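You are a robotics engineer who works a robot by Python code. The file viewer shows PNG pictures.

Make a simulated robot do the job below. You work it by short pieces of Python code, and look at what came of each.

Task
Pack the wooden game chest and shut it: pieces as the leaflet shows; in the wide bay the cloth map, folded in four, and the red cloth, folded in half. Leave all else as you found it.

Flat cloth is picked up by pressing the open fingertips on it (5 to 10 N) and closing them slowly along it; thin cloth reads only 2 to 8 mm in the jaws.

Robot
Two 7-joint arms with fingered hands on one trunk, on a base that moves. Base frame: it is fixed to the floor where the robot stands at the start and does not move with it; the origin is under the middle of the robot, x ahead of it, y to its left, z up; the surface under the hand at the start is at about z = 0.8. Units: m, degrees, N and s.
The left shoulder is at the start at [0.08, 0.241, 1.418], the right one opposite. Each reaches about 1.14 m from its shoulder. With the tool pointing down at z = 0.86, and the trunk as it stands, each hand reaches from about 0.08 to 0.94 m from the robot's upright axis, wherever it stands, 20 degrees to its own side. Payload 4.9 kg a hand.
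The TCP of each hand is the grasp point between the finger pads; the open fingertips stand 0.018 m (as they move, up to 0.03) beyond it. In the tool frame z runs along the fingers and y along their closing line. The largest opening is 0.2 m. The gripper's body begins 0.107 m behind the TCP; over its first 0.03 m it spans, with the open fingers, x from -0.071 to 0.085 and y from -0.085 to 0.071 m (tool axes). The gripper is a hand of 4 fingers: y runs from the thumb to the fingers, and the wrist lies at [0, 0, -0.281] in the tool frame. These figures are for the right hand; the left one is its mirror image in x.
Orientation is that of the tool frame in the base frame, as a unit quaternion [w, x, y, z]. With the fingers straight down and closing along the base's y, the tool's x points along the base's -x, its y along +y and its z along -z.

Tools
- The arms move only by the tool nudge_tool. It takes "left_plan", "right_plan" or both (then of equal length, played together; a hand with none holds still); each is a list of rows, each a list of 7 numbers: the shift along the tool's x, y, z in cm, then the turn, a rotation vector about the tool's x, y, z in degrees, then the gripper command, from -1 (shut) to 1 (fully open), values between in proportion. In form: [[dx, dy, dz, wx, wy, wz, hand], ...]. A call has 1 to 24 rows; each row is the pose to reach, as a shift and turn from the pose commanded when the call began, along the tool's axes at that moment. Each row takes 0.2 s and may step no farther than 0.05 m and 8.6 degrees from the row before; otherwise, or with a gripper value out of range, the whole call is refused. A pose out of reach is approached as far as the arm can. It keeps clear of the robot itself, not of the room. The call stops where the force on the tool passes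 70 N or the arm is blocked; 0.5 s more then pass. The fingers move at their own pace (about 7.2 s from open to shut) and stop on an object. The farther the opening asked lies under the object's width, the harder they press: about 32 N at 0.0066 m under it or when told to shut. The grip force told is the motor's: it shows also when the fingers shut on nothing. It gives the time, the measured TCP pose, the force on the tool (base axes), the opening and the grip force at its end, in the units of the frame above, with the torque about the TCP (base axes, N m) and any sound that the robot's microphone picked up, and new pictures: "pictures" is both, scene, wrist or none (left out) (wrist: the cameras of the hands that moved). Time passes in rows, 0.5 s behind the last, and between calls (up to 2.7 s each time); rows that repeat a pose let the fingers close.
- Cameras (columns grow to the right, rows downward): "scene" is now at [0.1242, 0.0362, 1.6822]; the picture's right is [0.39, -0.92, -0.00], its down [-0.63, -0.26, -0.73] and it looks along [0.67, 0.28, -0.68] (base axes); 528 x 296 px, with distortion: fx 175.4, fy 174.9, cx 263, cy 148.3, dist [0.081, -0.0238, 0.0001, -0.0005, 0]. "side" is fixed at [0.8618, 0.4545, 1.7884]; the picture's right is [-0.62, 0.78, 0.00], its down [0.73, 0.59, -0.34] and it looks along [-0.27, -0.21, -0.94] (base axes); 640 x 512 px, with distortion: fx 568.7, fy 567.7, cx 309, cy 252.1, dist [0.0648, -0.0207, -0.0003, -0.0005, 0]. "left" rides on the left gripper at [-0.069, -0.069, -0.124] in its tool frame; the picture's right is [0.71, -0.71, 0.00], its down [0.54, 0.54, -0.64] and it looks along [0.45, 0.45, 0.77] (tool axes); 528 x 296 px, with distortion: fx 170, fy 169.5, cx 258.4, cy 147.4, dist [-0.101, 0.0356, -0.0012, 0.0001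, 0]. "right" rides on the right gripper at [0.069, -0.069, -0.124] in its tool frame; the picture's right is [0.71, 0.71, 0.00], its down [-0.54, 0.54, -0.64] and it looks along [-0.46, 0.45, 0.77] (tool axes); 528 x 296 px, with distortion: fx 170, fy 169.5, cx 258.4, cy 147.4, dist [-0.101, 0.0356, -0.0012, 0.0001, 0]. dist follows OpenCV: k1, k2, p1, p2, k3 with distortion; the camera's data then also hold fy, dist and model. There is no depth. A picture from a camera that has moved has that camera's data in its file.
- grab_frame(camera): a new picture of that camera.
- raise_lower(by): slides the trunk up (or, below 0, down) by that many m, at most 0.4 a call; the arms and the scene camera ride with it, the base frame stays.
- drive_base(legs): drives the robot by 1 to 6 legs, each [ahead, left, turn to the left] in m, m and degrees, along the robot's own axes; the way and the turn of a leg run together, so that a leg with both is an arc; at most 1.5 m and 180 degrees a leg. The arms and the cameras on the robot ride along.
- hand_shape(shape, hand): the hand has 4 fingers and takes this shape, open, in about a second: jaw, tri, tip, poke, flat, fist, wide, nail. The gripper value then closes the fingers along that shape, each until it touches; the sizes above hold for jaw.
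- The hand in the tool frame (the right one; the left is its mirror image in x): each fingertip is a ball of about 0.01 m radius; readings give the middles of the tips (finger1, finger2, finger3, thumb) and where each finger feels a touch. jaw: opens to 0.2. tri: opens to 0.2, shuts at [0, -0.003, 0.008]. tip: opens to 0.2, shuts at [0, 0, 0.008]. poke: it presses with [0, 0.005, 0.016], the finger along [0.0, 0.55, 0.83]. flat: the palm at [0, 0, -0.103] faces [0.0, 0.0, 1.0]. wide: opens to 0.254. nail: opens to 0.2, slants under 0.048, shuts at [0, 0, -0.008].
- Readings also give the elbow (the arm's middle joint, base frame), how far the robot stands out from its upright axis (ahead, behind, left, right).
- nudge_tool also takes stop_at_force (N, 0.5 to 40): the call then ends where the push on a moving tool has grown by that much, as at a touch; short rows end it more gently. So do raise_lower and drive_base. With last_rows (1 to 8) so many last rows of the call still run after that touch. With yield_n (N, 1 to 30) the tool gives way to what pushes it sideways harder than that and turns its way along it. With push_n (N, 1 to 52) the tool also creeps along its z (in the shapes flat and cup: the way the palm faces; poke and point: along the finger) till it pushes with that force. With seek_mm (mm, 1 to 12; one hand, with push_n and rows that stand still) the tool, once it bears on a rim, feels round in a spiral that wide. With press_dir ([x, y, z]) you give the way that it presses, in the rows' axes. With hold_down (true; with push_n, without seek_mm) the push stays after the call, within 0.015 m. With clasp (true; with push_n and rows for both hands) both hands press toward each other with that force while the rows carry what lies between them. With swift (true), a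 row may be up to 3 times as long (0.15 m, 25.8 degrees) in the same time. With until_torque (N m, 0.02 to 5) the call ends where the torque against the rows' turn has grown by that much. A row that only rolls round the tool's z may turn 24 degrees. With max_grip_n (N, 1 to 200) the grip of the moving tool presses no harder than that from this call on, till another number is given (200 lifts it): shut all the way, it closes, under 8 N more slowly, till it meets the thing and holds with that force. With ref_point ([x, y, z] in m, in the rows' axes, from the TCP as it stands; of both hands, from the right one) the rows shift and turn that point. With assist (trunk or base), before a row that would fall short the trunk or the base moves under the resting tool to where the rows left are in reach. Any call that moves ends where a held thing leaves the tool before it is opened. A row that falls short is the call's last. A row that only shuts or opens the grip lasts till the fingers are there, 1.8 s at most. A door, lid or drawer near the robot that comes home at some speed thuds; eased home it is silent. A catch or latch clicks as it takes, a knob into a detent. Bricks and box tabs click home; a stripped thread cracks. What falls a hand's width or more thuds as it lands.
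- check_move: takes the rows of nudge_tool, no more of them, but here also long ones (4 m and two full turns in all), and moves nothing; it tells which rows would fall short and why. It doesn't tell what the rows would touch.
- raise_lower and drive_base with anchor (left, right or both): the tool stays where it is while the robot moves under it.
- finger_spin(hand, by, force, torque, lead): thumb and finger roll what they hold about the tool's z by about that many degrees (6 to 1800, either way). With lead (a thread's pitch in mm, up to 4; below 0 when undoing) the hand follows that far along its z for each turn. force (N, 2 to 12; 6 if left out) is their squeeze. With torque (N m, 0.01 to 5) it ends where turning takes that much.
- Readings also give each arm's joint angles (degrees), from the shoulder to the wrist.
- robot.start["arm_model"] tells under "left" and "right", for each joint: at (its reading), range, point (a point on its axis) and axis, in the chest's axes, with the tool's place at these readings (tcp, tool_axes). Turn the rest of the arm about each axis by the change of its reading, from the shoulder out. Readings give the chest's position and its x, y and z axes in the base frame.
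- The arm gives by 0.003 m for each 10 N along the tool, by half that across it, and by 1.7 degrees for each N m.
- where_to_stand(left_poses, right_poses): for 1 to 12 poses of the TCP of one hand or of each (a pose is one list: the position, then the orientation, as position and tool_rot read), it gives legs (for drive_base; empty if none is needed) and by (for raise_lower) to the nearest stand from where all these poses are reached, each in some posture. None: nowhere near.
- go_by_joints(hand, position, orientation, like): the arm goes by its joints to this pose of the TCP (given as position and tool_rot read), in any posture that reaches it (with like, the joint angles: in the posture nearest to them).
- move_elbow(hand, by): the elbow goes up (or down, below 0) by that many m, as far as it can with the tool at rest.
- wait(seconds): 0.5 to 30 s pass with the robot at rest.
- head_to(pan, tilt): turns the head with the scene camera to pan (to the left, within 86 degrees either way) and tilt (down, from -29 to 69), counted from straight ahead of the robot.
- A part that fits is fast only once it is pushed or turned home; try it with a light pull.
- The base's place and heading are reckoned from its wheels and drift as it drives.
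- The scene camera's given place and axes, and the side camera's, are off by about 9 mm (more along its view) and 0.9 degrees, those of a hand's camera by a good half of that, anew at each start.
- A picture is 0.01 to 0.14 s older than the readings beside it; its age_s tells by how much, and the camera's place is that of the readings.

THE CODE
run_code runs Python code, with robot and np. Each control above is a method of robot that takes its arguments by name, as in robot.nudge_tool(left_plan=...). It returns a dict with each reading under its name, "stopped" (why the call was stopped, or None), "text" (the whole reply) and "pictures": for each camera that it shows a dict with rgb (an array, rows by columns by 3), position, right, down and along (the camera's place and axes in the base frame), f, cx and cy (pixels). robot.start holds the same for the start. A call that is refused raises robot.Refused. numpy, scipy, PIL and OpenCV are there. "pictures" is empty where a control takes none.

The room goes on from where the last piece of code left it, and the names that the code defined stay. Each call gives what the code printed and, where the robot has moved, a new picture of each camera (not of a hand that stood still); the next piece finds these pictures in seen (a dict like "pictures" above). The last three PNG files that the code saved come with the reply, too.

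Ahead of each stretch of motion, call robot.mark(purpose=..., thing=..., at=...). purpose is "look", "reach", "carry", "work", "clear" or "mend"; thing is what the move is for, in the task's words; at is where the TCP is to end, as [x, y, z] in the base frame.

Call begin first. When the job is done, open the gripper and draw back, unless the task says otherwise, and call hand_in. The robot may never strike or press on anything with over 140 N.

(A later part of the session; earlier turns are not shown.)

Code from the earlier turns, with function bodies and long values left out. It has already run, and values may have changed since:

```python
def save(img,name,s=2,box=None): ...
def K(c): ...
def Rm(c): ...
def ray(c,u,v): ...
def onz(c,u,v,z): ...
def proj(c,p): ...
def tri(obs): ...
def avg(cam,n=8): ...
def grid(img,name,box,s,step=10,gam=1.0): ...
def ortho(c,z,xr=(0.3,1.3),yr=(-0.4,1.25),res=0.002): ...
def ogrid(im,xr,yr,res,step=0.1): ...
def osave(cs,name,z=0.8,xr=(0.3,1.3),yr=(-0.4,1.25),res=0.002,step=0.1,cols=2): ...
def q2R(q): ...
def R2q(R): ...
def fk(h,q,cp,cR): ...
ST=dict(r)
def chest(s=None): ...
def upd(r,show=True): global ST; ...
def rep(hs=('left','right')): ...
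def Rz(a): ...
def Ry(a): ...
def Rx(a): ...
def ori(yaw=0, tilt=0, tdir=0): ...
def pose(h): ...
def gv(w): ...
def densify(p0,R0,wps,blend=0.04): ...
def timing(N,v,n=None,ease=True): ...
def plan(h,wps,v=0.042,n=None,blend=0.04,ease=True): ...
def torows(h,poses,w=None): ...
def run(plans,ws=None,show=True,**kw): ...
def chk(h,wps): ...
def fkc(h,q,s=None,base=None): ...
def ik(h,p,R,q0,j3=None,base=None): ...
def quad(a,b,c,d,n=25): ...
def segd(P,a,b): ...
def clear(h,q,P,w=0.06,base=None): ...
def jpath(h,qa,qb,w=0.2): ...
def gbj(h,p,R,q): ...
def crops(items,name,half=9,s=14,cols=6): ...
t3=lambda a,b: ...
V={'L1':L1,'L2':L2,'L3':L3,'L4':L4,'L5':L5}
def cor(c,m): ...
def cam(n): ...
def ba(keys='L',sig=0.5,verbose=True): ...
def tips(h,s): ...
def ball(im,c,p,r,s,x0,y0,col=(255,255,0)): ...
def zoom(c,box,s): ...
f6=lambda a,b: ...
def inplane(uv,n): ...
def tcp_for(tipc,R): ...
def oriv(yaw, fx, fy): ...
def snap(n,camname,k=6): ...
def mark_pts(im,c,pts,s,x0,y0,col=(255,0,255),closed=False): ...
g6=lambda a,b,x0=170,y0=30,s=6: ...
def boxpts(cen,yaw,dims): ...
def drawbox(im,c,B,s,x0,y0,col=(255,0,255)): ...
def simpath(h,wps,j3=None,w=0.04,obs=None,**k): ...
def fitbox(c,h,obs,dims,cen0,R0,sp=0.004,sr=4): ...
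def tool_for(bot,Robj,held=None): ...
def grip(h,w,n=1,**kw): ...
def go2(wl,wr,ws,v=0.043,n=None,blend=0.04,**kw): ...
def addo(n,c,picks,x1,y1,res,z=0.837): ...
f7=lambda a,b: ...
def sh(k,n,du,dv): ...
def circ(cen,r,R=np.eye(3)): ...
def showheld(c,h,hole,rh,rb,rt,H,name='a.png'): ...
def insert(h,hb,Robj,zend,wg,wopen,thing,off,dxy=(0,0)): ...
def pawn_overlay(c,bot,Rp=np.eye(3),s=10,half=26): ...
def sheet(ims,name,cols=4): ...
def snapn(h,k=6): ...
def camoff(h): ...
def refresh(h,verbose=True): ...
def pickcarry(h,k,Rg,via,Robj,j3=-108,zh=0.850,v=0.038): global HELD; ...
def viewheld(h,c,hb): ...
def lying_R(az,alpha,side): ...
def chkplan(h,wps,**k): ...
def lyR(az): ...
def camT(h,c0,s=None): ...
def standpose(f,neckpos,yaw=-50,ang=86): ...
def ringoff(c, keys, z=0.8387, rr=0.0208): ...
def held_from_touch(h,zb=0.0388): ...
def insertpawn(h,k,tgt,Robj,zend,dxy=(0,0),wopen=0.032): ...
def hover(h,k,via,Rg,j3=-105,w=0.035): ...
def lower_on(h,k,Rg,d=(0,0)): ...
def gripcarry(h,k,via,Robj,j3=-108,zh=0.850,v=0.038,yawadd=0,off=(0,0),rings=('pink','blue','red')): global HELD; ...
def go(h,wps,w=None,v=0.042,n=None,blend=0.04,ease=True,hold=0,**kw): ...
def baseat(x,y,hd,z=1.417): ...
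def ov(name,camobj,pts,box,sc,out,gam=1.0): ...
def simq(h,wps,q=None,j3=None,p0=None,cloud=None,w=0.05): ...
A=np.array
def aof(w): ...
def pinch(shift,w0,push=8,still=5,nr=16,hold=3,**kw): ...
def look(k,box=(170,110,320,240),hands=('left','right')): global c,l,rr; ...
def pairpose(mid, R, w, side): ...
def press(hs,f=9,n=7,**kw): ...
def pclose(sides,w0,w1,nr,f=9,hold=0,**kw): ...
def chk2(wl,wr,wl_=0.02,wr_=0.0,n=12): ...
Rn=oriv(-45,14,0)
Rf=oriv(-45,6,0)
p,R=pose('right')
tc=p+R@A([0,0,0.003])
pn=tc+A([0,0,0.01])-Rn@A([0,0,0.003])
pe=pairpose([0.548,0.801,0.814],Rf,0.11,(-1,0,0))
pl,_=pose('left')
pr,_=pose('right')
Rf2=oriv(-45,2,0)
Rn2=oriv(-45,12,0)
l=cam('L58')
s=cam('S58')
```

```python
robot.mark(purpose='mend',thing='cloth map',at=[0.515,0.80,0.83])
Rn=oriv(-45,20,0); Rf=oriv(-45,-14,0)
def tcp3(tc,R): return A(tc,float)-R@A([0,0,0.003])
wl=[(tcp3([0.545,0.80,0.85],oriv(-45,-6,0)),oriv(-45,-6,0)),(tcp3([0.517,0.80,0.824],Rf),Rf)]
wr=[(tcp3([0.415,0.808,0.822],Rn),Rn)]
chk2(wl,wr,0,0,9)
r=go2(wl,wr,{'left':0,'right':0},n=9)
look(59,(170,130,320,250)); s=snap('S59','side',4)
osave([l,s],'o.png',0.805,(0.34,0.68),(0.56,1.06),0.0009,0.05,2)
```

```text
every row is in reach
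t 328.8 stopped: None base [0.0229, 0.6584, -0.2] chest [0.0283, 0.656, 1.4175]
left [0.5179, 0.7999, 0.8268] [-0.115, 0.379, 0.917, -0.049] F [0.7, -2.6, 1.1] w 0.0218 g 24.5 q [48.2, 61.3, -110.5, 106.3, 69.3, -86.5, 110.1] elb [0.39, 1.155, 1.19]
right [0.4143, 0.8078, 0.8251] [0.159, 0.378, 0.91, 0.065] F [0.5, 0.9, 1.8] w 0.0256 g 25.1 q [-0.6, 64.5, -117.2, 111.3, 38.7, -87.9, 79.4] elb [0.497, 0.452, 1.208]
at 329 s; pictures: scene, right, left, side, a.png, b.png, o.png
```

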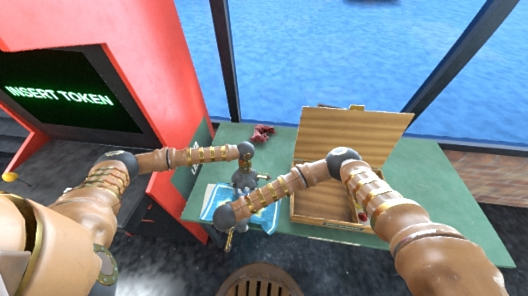

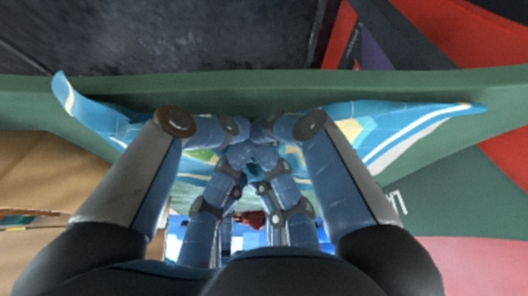

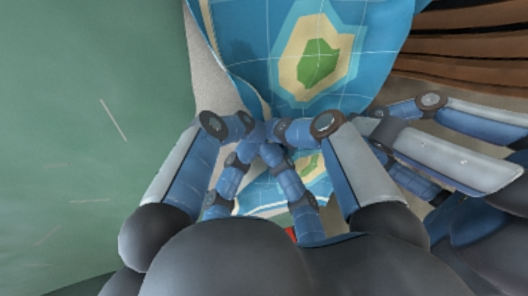

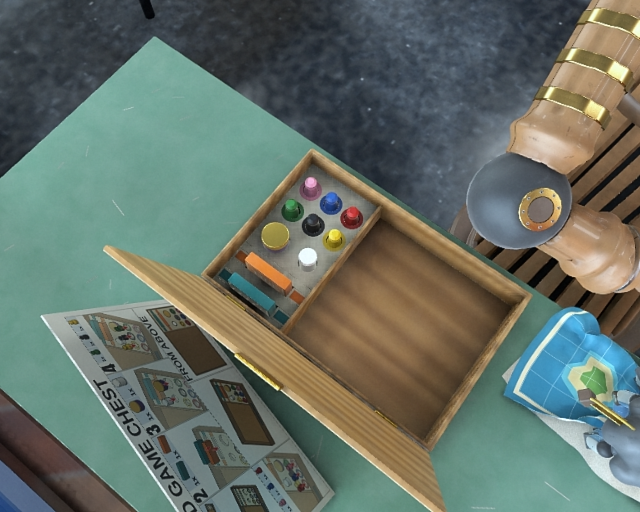

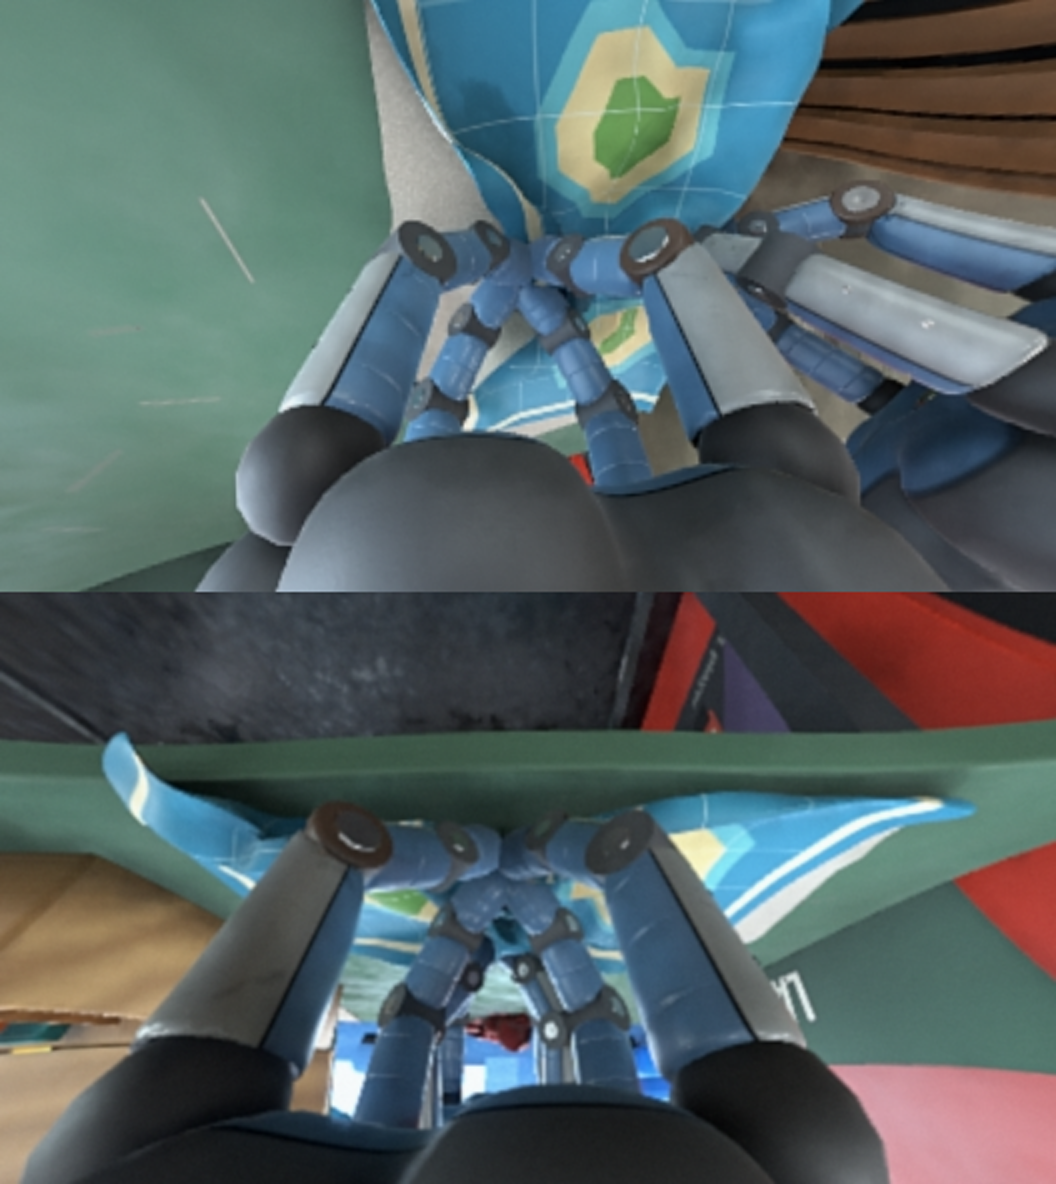

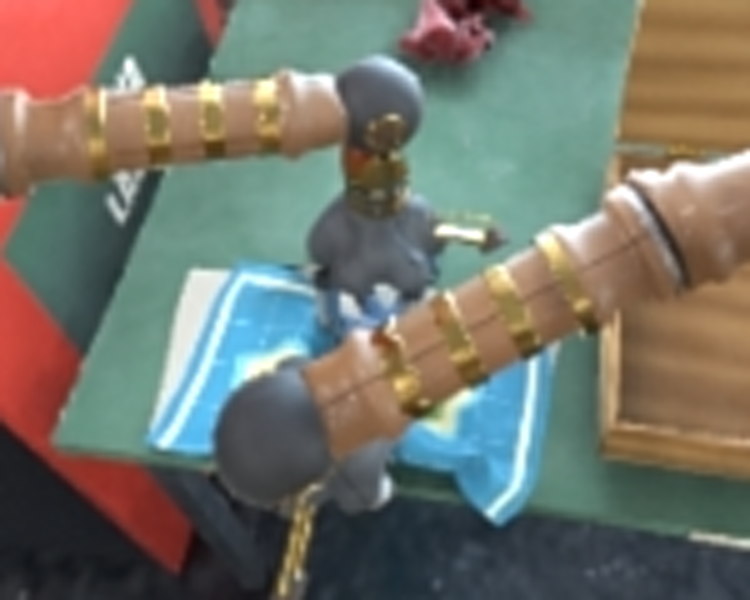

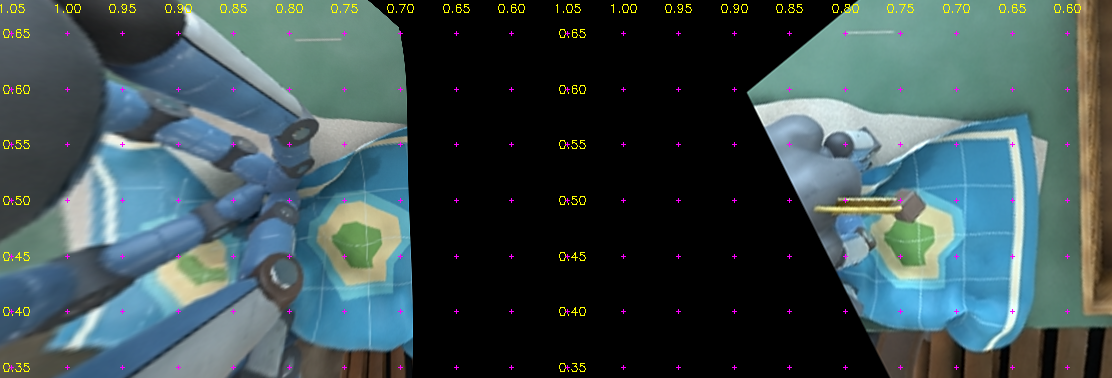

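```python
p,R=pose('left'); Rf=oriv(-45,6,0)
pe=pairpose([0.55,0.81,0.86],Rf,0.105,(-1,0,0))
ps=[(p,R,0)]*3+plan('left',[(p+[0.008,0,0.05],R),(pe,Rf)],n=9,blend=0.02)
wsq=[0.03,0.04,0.05,0.057,0.064,0.07,0.078,0.086,0.094,0.1,0.105,0.105]
r=run({'left':ps},{'left':wsq})
look(60,(170,130,320,250)); s=snap('S60','side',4)
osave([l,s],'o.png',0.805,(0.34,0.68),(0.56,1.06),0.0009,0.05,2)
```

```text
t 332.8 stopped: None base [0.0229, 0.6584, -0.2] chest [0.0282, 0.656, 1.417]
left [0.5916, 0.8101, 0.8728] [0.051, 0.38, 0.923, 0.022] F [0.7, -1.1, 1.1] w 0.1038 g 0.1 q [51.0, 65.5, -110.1, 115.4, 52.9, -82.0, 116.6] elb [0.387, 1.181, 1.219]
at 333 s; pictures: scene, left, side, a.png, b.png, o.png
```

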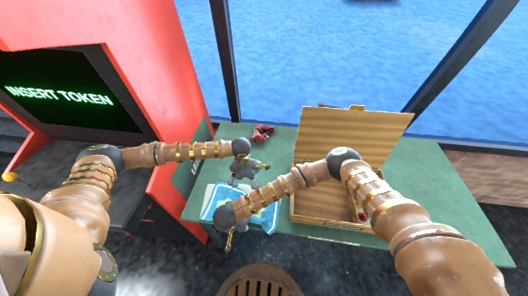

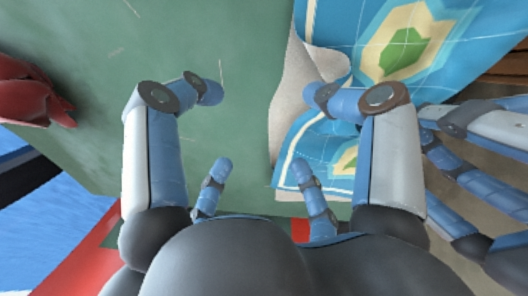

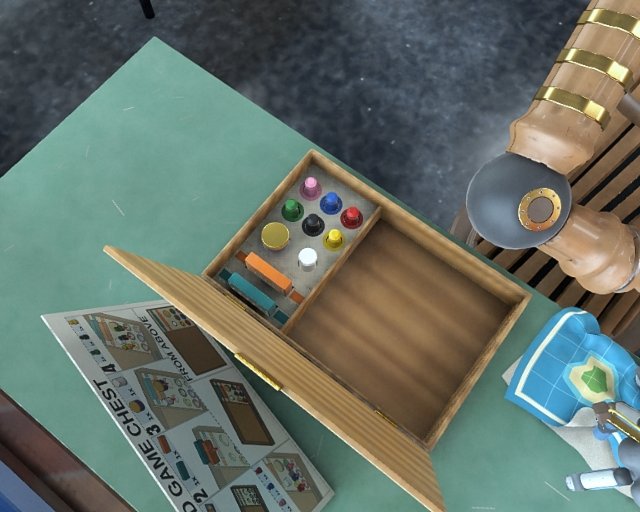

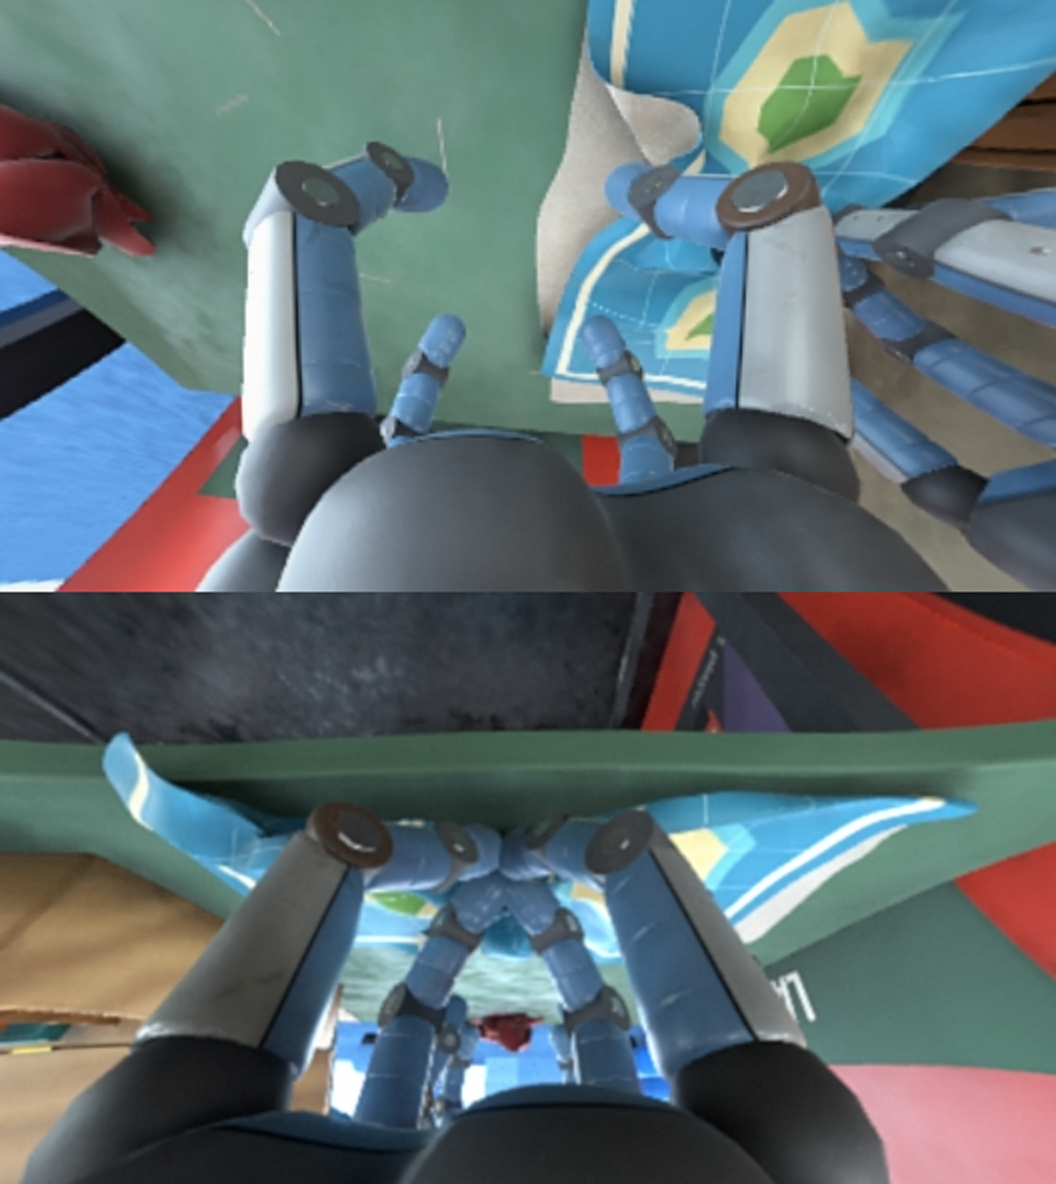

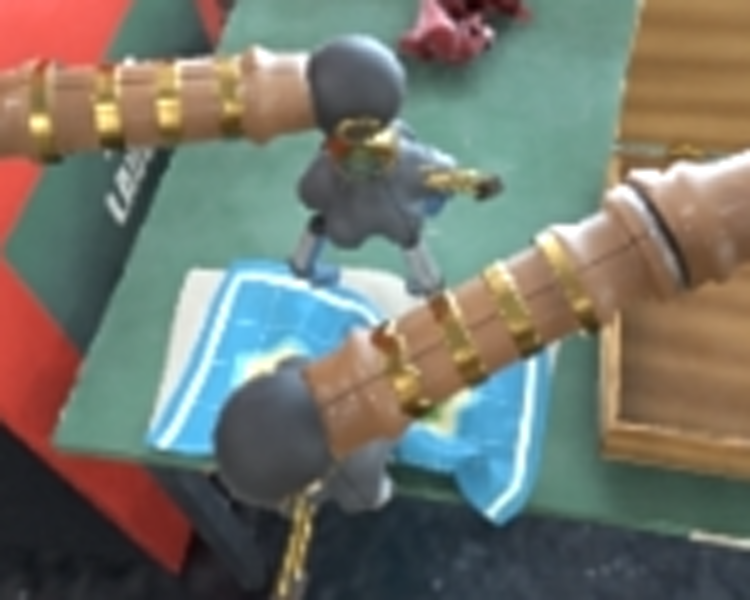

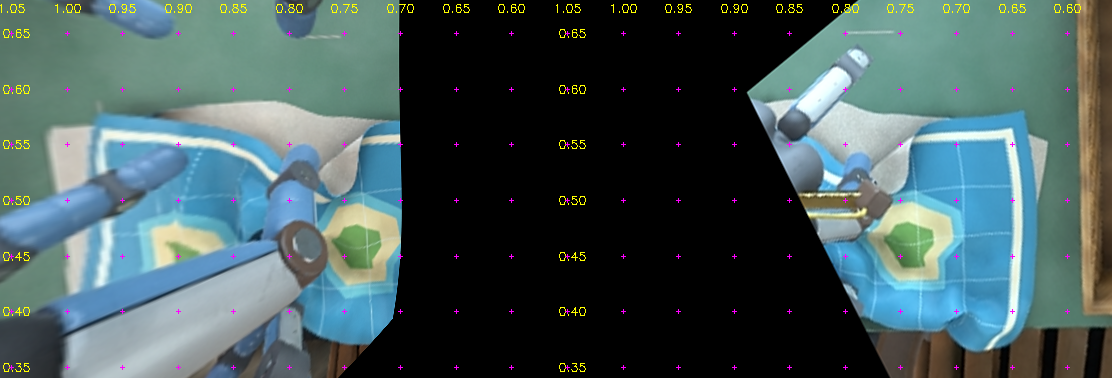

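```python
robot.mark(purpose='reach',thing='cloth map',at=[0.56,0.81,0.818])
Rf=Rz(-9)@oriv(-45,6,0); sd=Rz(-9)@A([-1,0,0])
p1=pairpose([0.572,0.808,0.8155],Rf,0.108,sd); p2=pairpose([0.549,0.811,0.8145],Rf,0.108,sd)
r=go('left',[(p1+[0,0,0.02],Rf),(p1,Rf),(p2,Rf)],w=0.108,n=9,blend=0.006)
r=press(['left'],9,5)
print(tips('left',ST))
l=snap('L61','left',3); s=snap('S61','side',3)
r=pclose({'left':sd},0.108,0.0,19,f=8,hold=3)
print(tips('left',ST))
look(62,(170,130,320,250),hands=('left',)); s=snap('S62','side',4)
save(np.vstack([V['L61']['rgb'],V['L62']['rgb']]),'a.png',2)
osave([cam('L61'),cam('S61'),l,s],'o.png',0.805,(0.34,0.68),(0.56,1.06),0.0009,0.05,2)
```

```text
t 335.0 stopped: None base [0.0229, 0.6584, -0.2] chest [0.0282, 0.656, 1.4163]
left [0.5915, 0.8029, 0.8275] [0.049, 0.454, 0.89, 0.016] F [0.7, -1.9, 0.2] w 0.1073 g 0.1 q [49.8, 64.3, -113.8, 110.9, 51.5, -76.6, 107.0] elb [0.388, 1.171, 1.207]
t 336.2 stopped: None base [0.0228, 0.6584, -0.2] chest [0.0276, 0.6558, 1.4164]
left [0.5922, 0.8036, 0.8236] [0.043, 0.454, 0.89, 0.015] F [-0.6, -1.6, 7.5] w 0.1077 g 0.1 q [49.5, 64.0, -113.7, 110.0, 52.0, -76.6, 106.4] elb [0.389, 1.169, 1.206]
[[0.63074537 0.75092829 0.81980851]
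 [0.64324353 0.84037426 0.81942965]
 [0.55592366 0.85494019 0.81144631]
 [0.54150051 0.76615995 0.81124103]]
t 338.3 stopped: stopped in row 8 (left hand): the held thing left the tool; the commanded pose is now the measured one base [0.0229, 0.6584, -0.2] chest [0.0277, 0.6558, 1.4165]
left [0.5806, 0.8059, 0.8204] [0.048, 0.454, 0.89, 0.015] F [1.6, -2.4, 8.7] w 0.0629 g 0.1 q [51.0, 63.5, -114.9, 111.7, 50.3, -76.5, 107.2] elb [0.38, 1.175, 1.201]
['left_touch: [-, -, [0.0345, -0.0055, 0.0189], -]']
[[0.60453089 0.77394055 0.81598572]
 [0.61432738 0.82901634 0.81512186]
 [0.5597816  0.83555828 0.81119235]
 [0.55164977 0.78358307 0.81257128]]
at 339 s; pictures: scene, left, side, b.png, a.png, o.png
```

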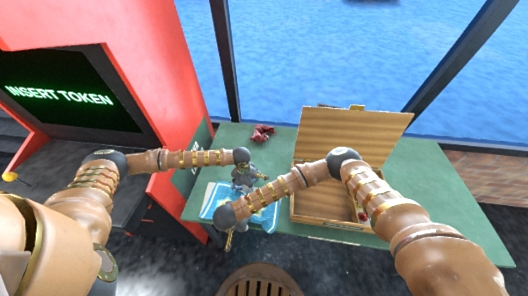

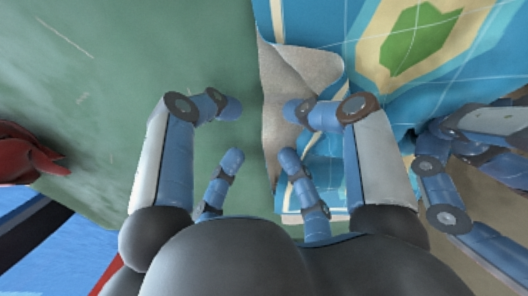

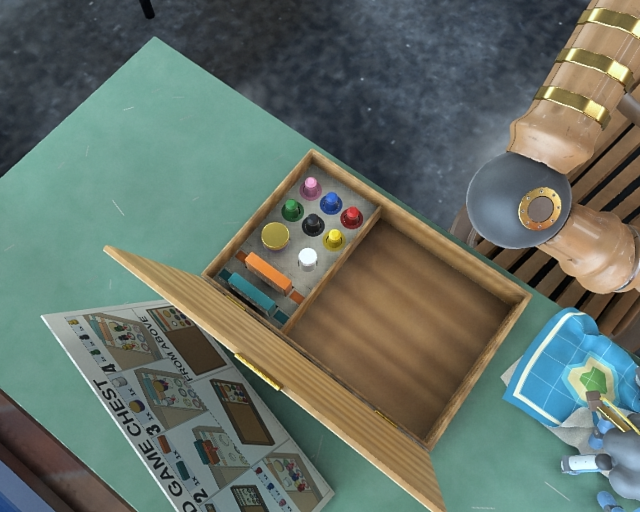

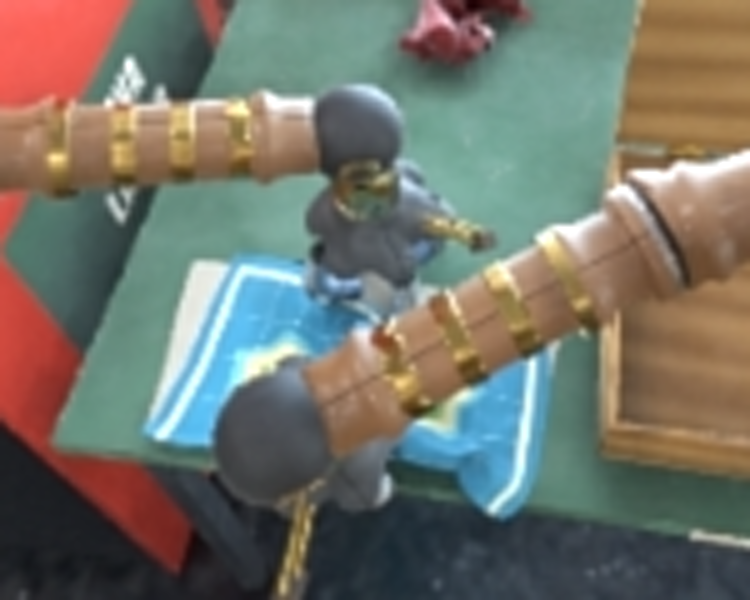

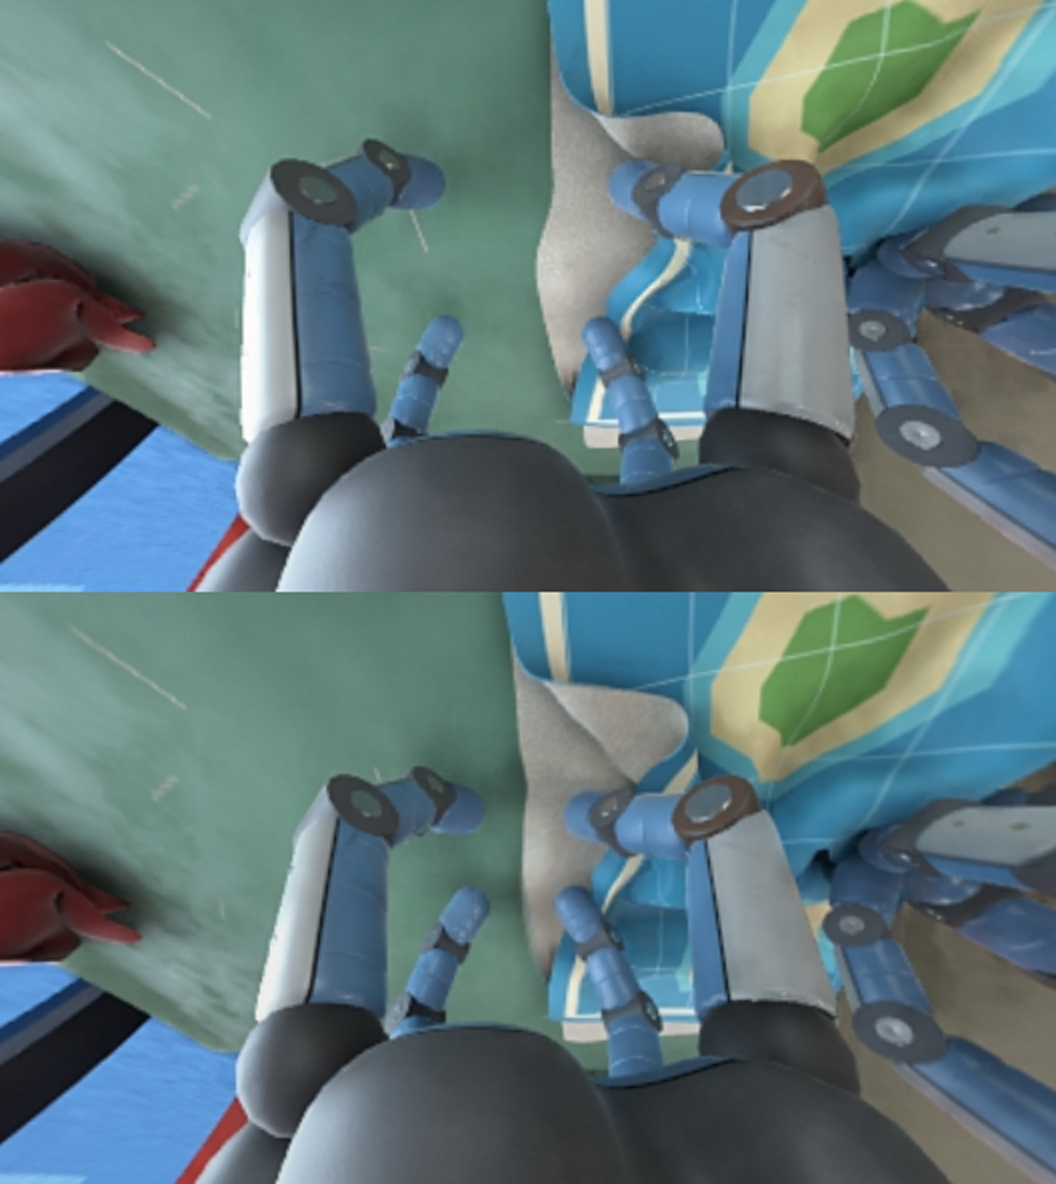

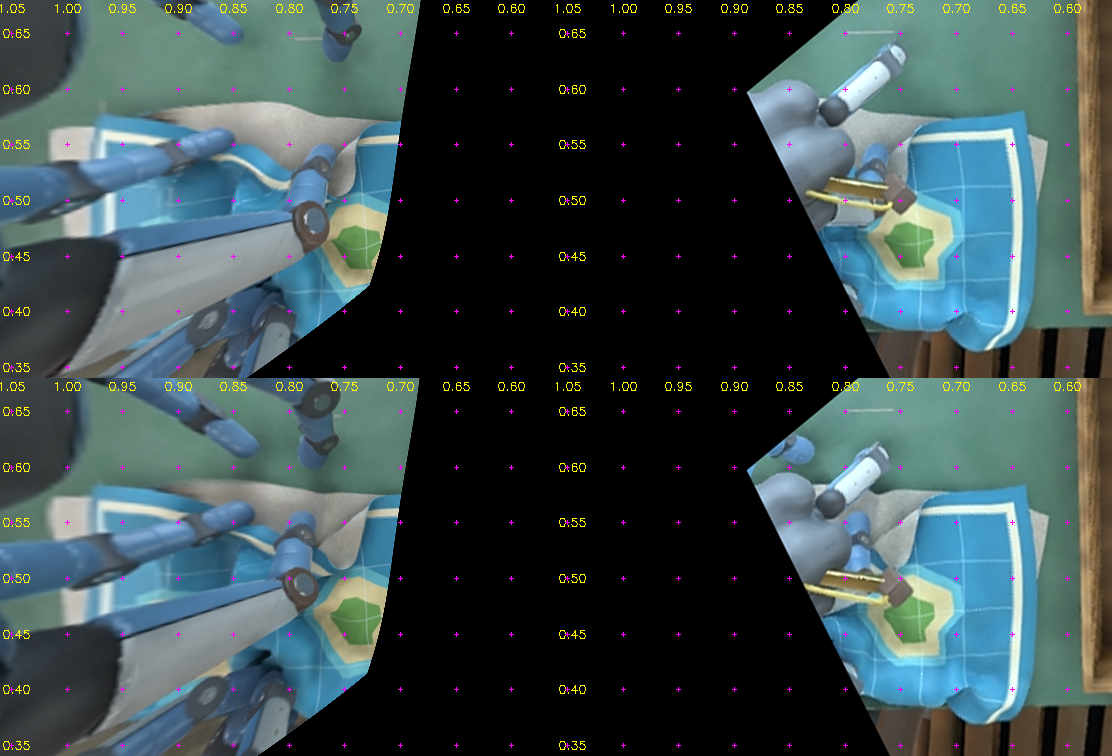

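```python
robot.mark(purpose='mend',thing='cloth map',at=[0.59,0.81,0.84])
Rn=oriv(-45,24,0); Rf=Rz(-6)@oriv(-45,5,0); sd=Rz(-6)@A([-1,0,0])
p,R=pose('left')
p1=pairpose([0.562,0.808,0.83],Rf,0.125,sd)
wl=[(p+[0.002,0,0.012],R),(p1,Rf)]; wr=[(tcp3([0.43,0.808,0.905],Rn),Rn)]
r=go2(wl,wr,{'left':0.125,'right':0},n=9,blend=0.006)
look(63,(170,130,320,250)); s=snap('S63','side',4)
osave([l,s],'o.png',0.805,(0.34,0.68),(0.56,1.06),0.0009,0.05,2)
```

```text
t 341.0 stopped: None base [0.0229, 0.6584, -0.2] chest [0.0285, 0.6559, 1.4167]
left [0.6106, 0.8031, 0.8404] [0.042, 0.432, 0.901, 0.014] F [-0.7, -1.8, 0.6] w 0.1242 g 0.0 q [48.6, 64.0, -110.4, 108.8, 53.8, -78.6, 107.3] elb [0.395, 1.165, 1.208]
right [0.4288, 0.8079, 0.9081] [0.191, 0.373, 0.904, 0.081] F [-0.5, -0.2, 1.1] w 0.0256 g 25.2 q [-0.5, 69.5, -112.3, 118.7, 41.3, -95.7, 80.5] elb [0.515, 0.453, 1.245]
at 341 s; pictures: scene, right, left, side, a.png, b.png, o.png
```

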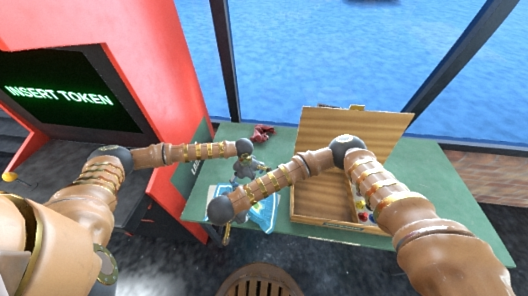

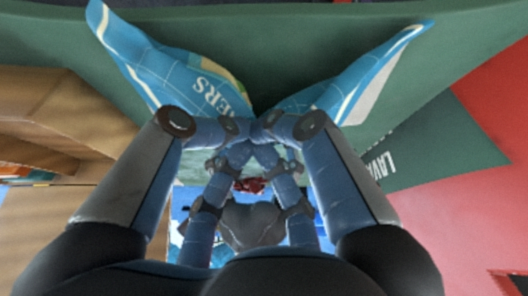

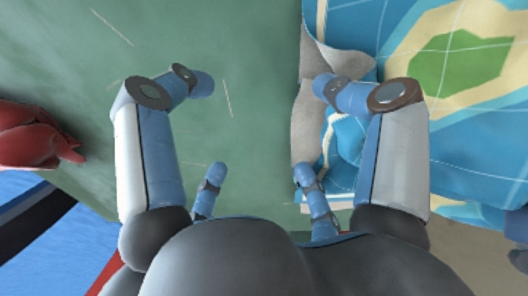

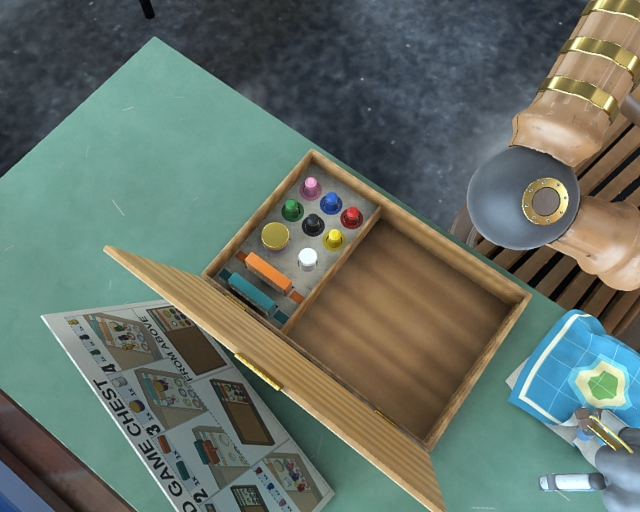

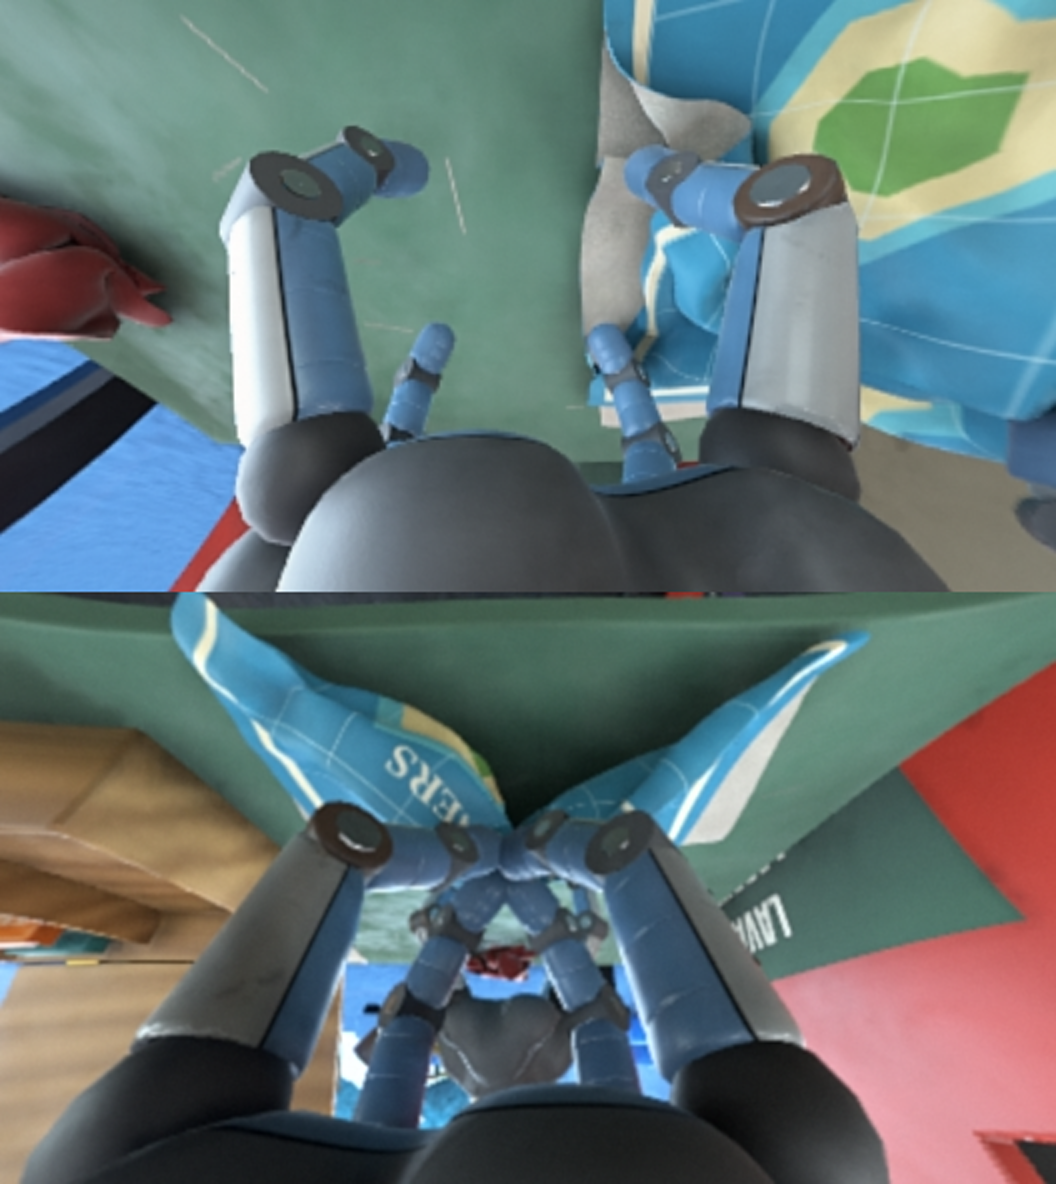

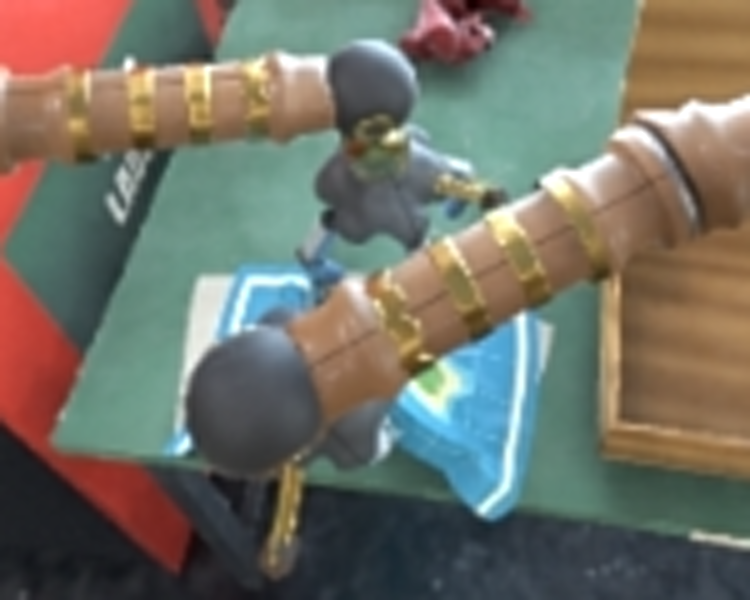

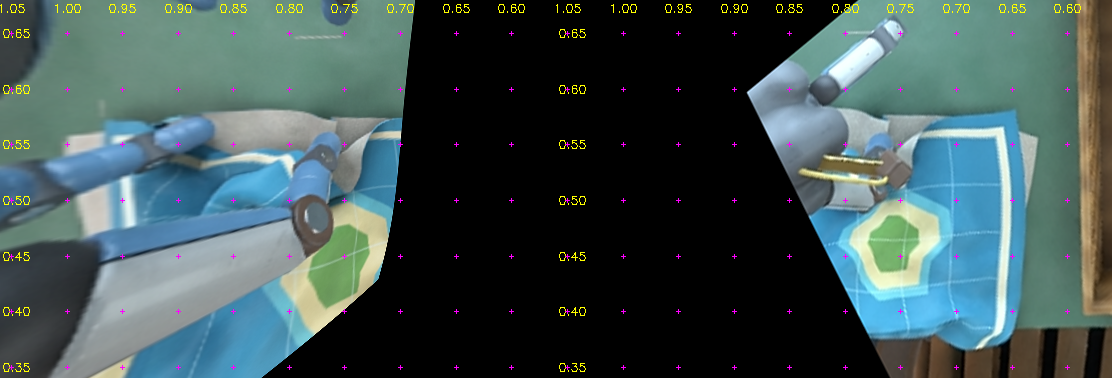

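```python
snap('L63','left',10); snap('S63','side',10); snap('C63','scene',10)
grid(V['L63']['rgb'],'a.png',(270,10,390,230),5,10)
grid(V['S63']['rgb'],'b.png',(530,390,640,500),9,10)
grid(V['C63']['rgb'],'c.png',(200,170,290,215),12,10)
```

```text
at 341 s; pictures: a.png, b.png, c.png
```

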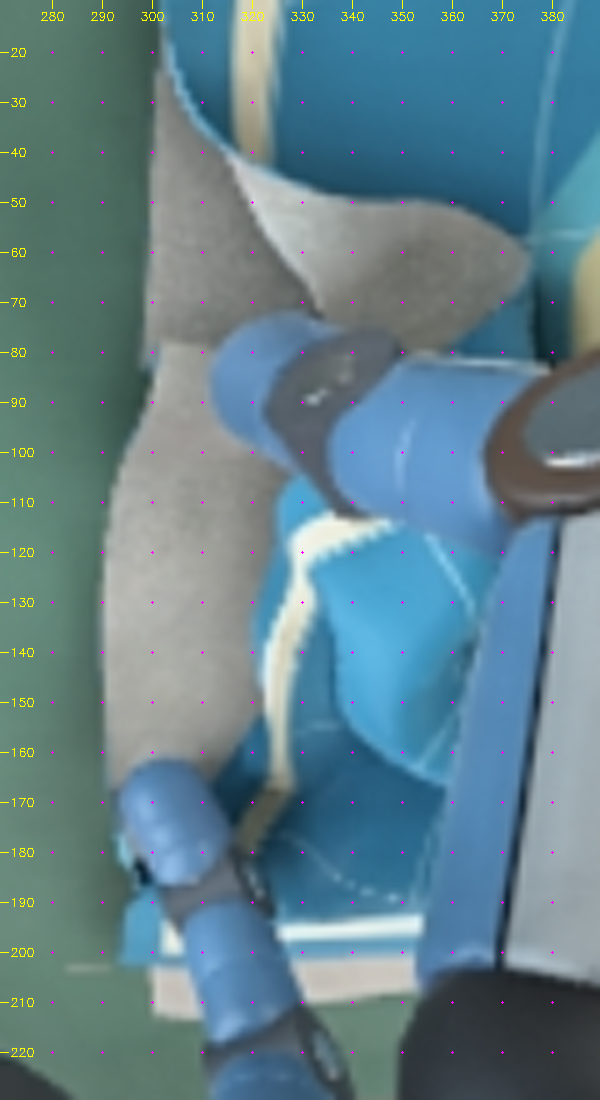

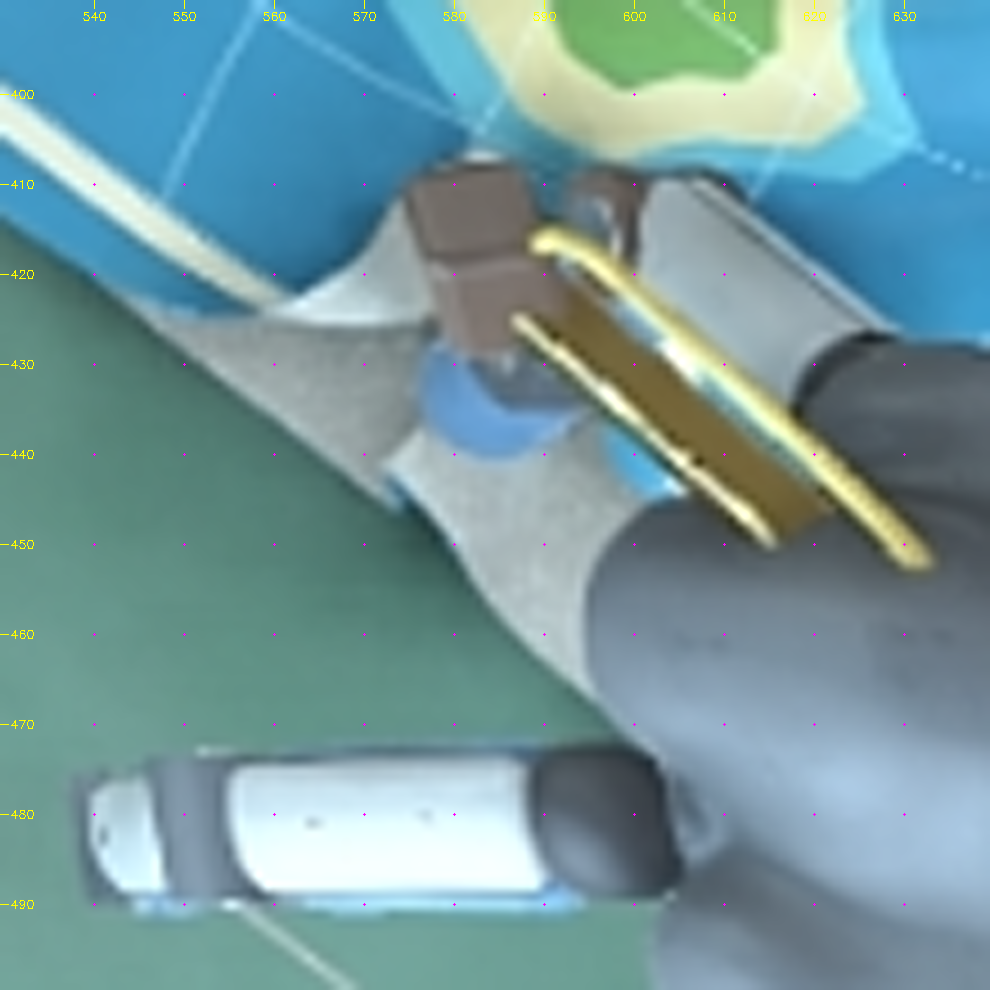

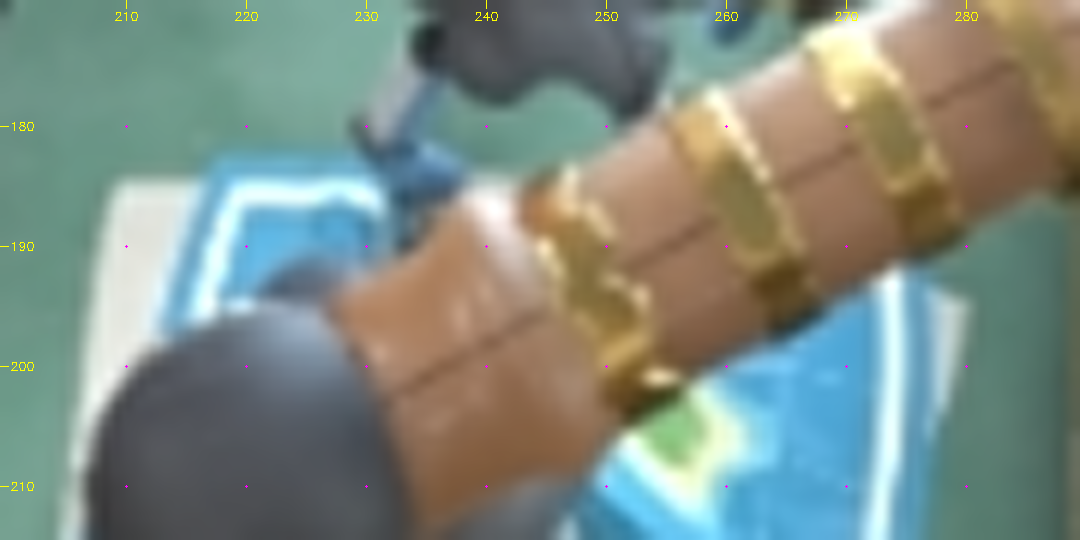

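```python
l=cam('L63'); s=cam('S63'); c=cam('C63')
# shift of the side camera's (older) frame against the present one, from the left hand's tips
tl=tips('left',ST); print(tl)
print('tipS',np.ravel(proj(s,tl[3])),np.ravel(proj(l,tl[3])))
import copy
def sfix(s,d=A([0.004,0.004,0])):
    s2=dict(s); s2['position']=A(s['position'])-d; return s2
s2=sfix(s); print(np.ravel(proj(s2,tl[3])))
for nm,ob in [('crest',[(l,302,78.5),(s2,572.5,441.5)]),('foot',[(l,298,83),(s2,574,446.5)]),('topbase',[(l,316,42),(s2,560,424)]),('exit',[(l,302,24),(s2,543,422.5)])]:
    print(nm,tri(ob))
print([np.round(onz(c,u,v,0.803),3) for u,v in [(209,184.5),(280,195)]], np.round(onz(l,300,212,0.803),3))
```

```text
[[0.65627849 0.74646204 0.83702105]
 [0.66762799 0.84822119 0.83749375]
 [0.56773199 0.85841217 0.82827948]
 [0.55514541 0.75757032 0.82758723]]
tipS [581.78328087 431.14263121] [324.65970108  85.44469639]
[582.83663588 434.90079767]
crest (array([0.57439836, 0.74999723, 0.82875802]), [array([-0. , -0.6]), array([0.2, 0.1])])
foot (array([0.57594335, 0.75862069, 0.81622245]), [array([0. , 0.3]), array([-0.3, -0.1])])
topbase (array([0.56285825, 0.72438621, 0.82214691]), [array([ 2. , -1.6]), array([0. , 1.1])])
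exit (array([0.56821992, 0.71290667, 0.785833  ]), [array([ 2.9, -2.8]), array([0.2, 1.9])])
[array([0.56 , 1.013, 0.803]), array([0.552, 0.625, 0.803])] [0.558 1.002 0.803]
at 341 s; pictures: none, as the robot has not moved
```

```python
robot.mark(purpose='reach',thing='cloth map',at=[0.56,0.81,0.818])
Rf=Rz(-5)@oriv(-45,5,0); sd=Rz(-5)@A([-1,0,0])
p2=pairpose([0.551,0.809,0.8135],Rf,0.135,sd)
r=go('left',[(p2+[0.004,0,0.012],Rf),(p2,Rf)],w=0.135,n=5,blend=0.004)
r=press(['left'],9,5)
print(tips('left',ST))
l=snap('L64','left',3); s=snap('S64','side',3)
r=pclose({'left':sd},0.135,0.075,11,f=8)
print(tips('left',ST))
look(65,(170,130,320,250),hands=('left',)); s=snap('S65','side',4)
save(np.vstack([V['L64']['rgb'],V['L65']['rgb']]),'a.png',2)
osave([cam('L64'),cam('S64'),l,s],'o.png',0.805,(0.34,0.68),(0.56,1.06),0.0009,0.05,2)
```

```text
t 342.6 stopped: None base [0.0229, 0.6584, -0.2] chest [0.0284, 0.656, 1.4165]
left [0.6044, 0.8042, 0.8261] [0.039, 0.42, 0.907, 0.017] F [0.0, -0.9, 1.7] w 0.1345 g 0.1 q [48.7, 63.2, -111.7, 108.2, 52.6, -78.2, 109.1] elb [0.392, 1.163, 1.202]
t 344.1 stopped: None base [0.0229, 0.6584, -0.2] chest [0.0282, 0.6558, 1.4165]
left [0.6045, 0.8039, 0.8235] [0.034, 0.42, 0.907, 0.015] F [-0.7, -1.5, 7.6] w 0.1343 g 0.0 q [48.4, 63.1, -111.5, 107.5, 53.1, -78.2, 108.5] elb [0.393, 1.161, 1.2]
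[[0.6549937  0.74472545 0.81951771]
 [0.66323678 0.85309557 0.81998477]
 [0.55602435 0.86227801 0.81098765]
 [0.54715238 0.75345681 0.81177799]]
t 346.7 stopped: stopped in row 10 (left hand): the held thing left the tool; the commanded pose is now the measured one base [0.0229, 0.6584, -0.2] chest [0.0278, 0.6558, 1.4167]
left [0.5879, 0.8048, 0.8213] [0.037, 0.419, 0.907, 0.012] F [2.3, -1.0, 6.7] w 0.0785 g 0.1 q [50.2, 62.4, -112.9, 109.8, 51.7, -78.3, 109.5] elb [0.382, 1.168, 1.195]
[[0.61967195 0.76754076 0.81628175]
 [0.62630861 0.83737721 0.81574713]
 [0.55797417 0.84002139 0.81153484]
 [0.55309508 0.77465283 0.81146202]]
at 347 s; pictures: scene, left, side, b.png, a.png, o.png
```

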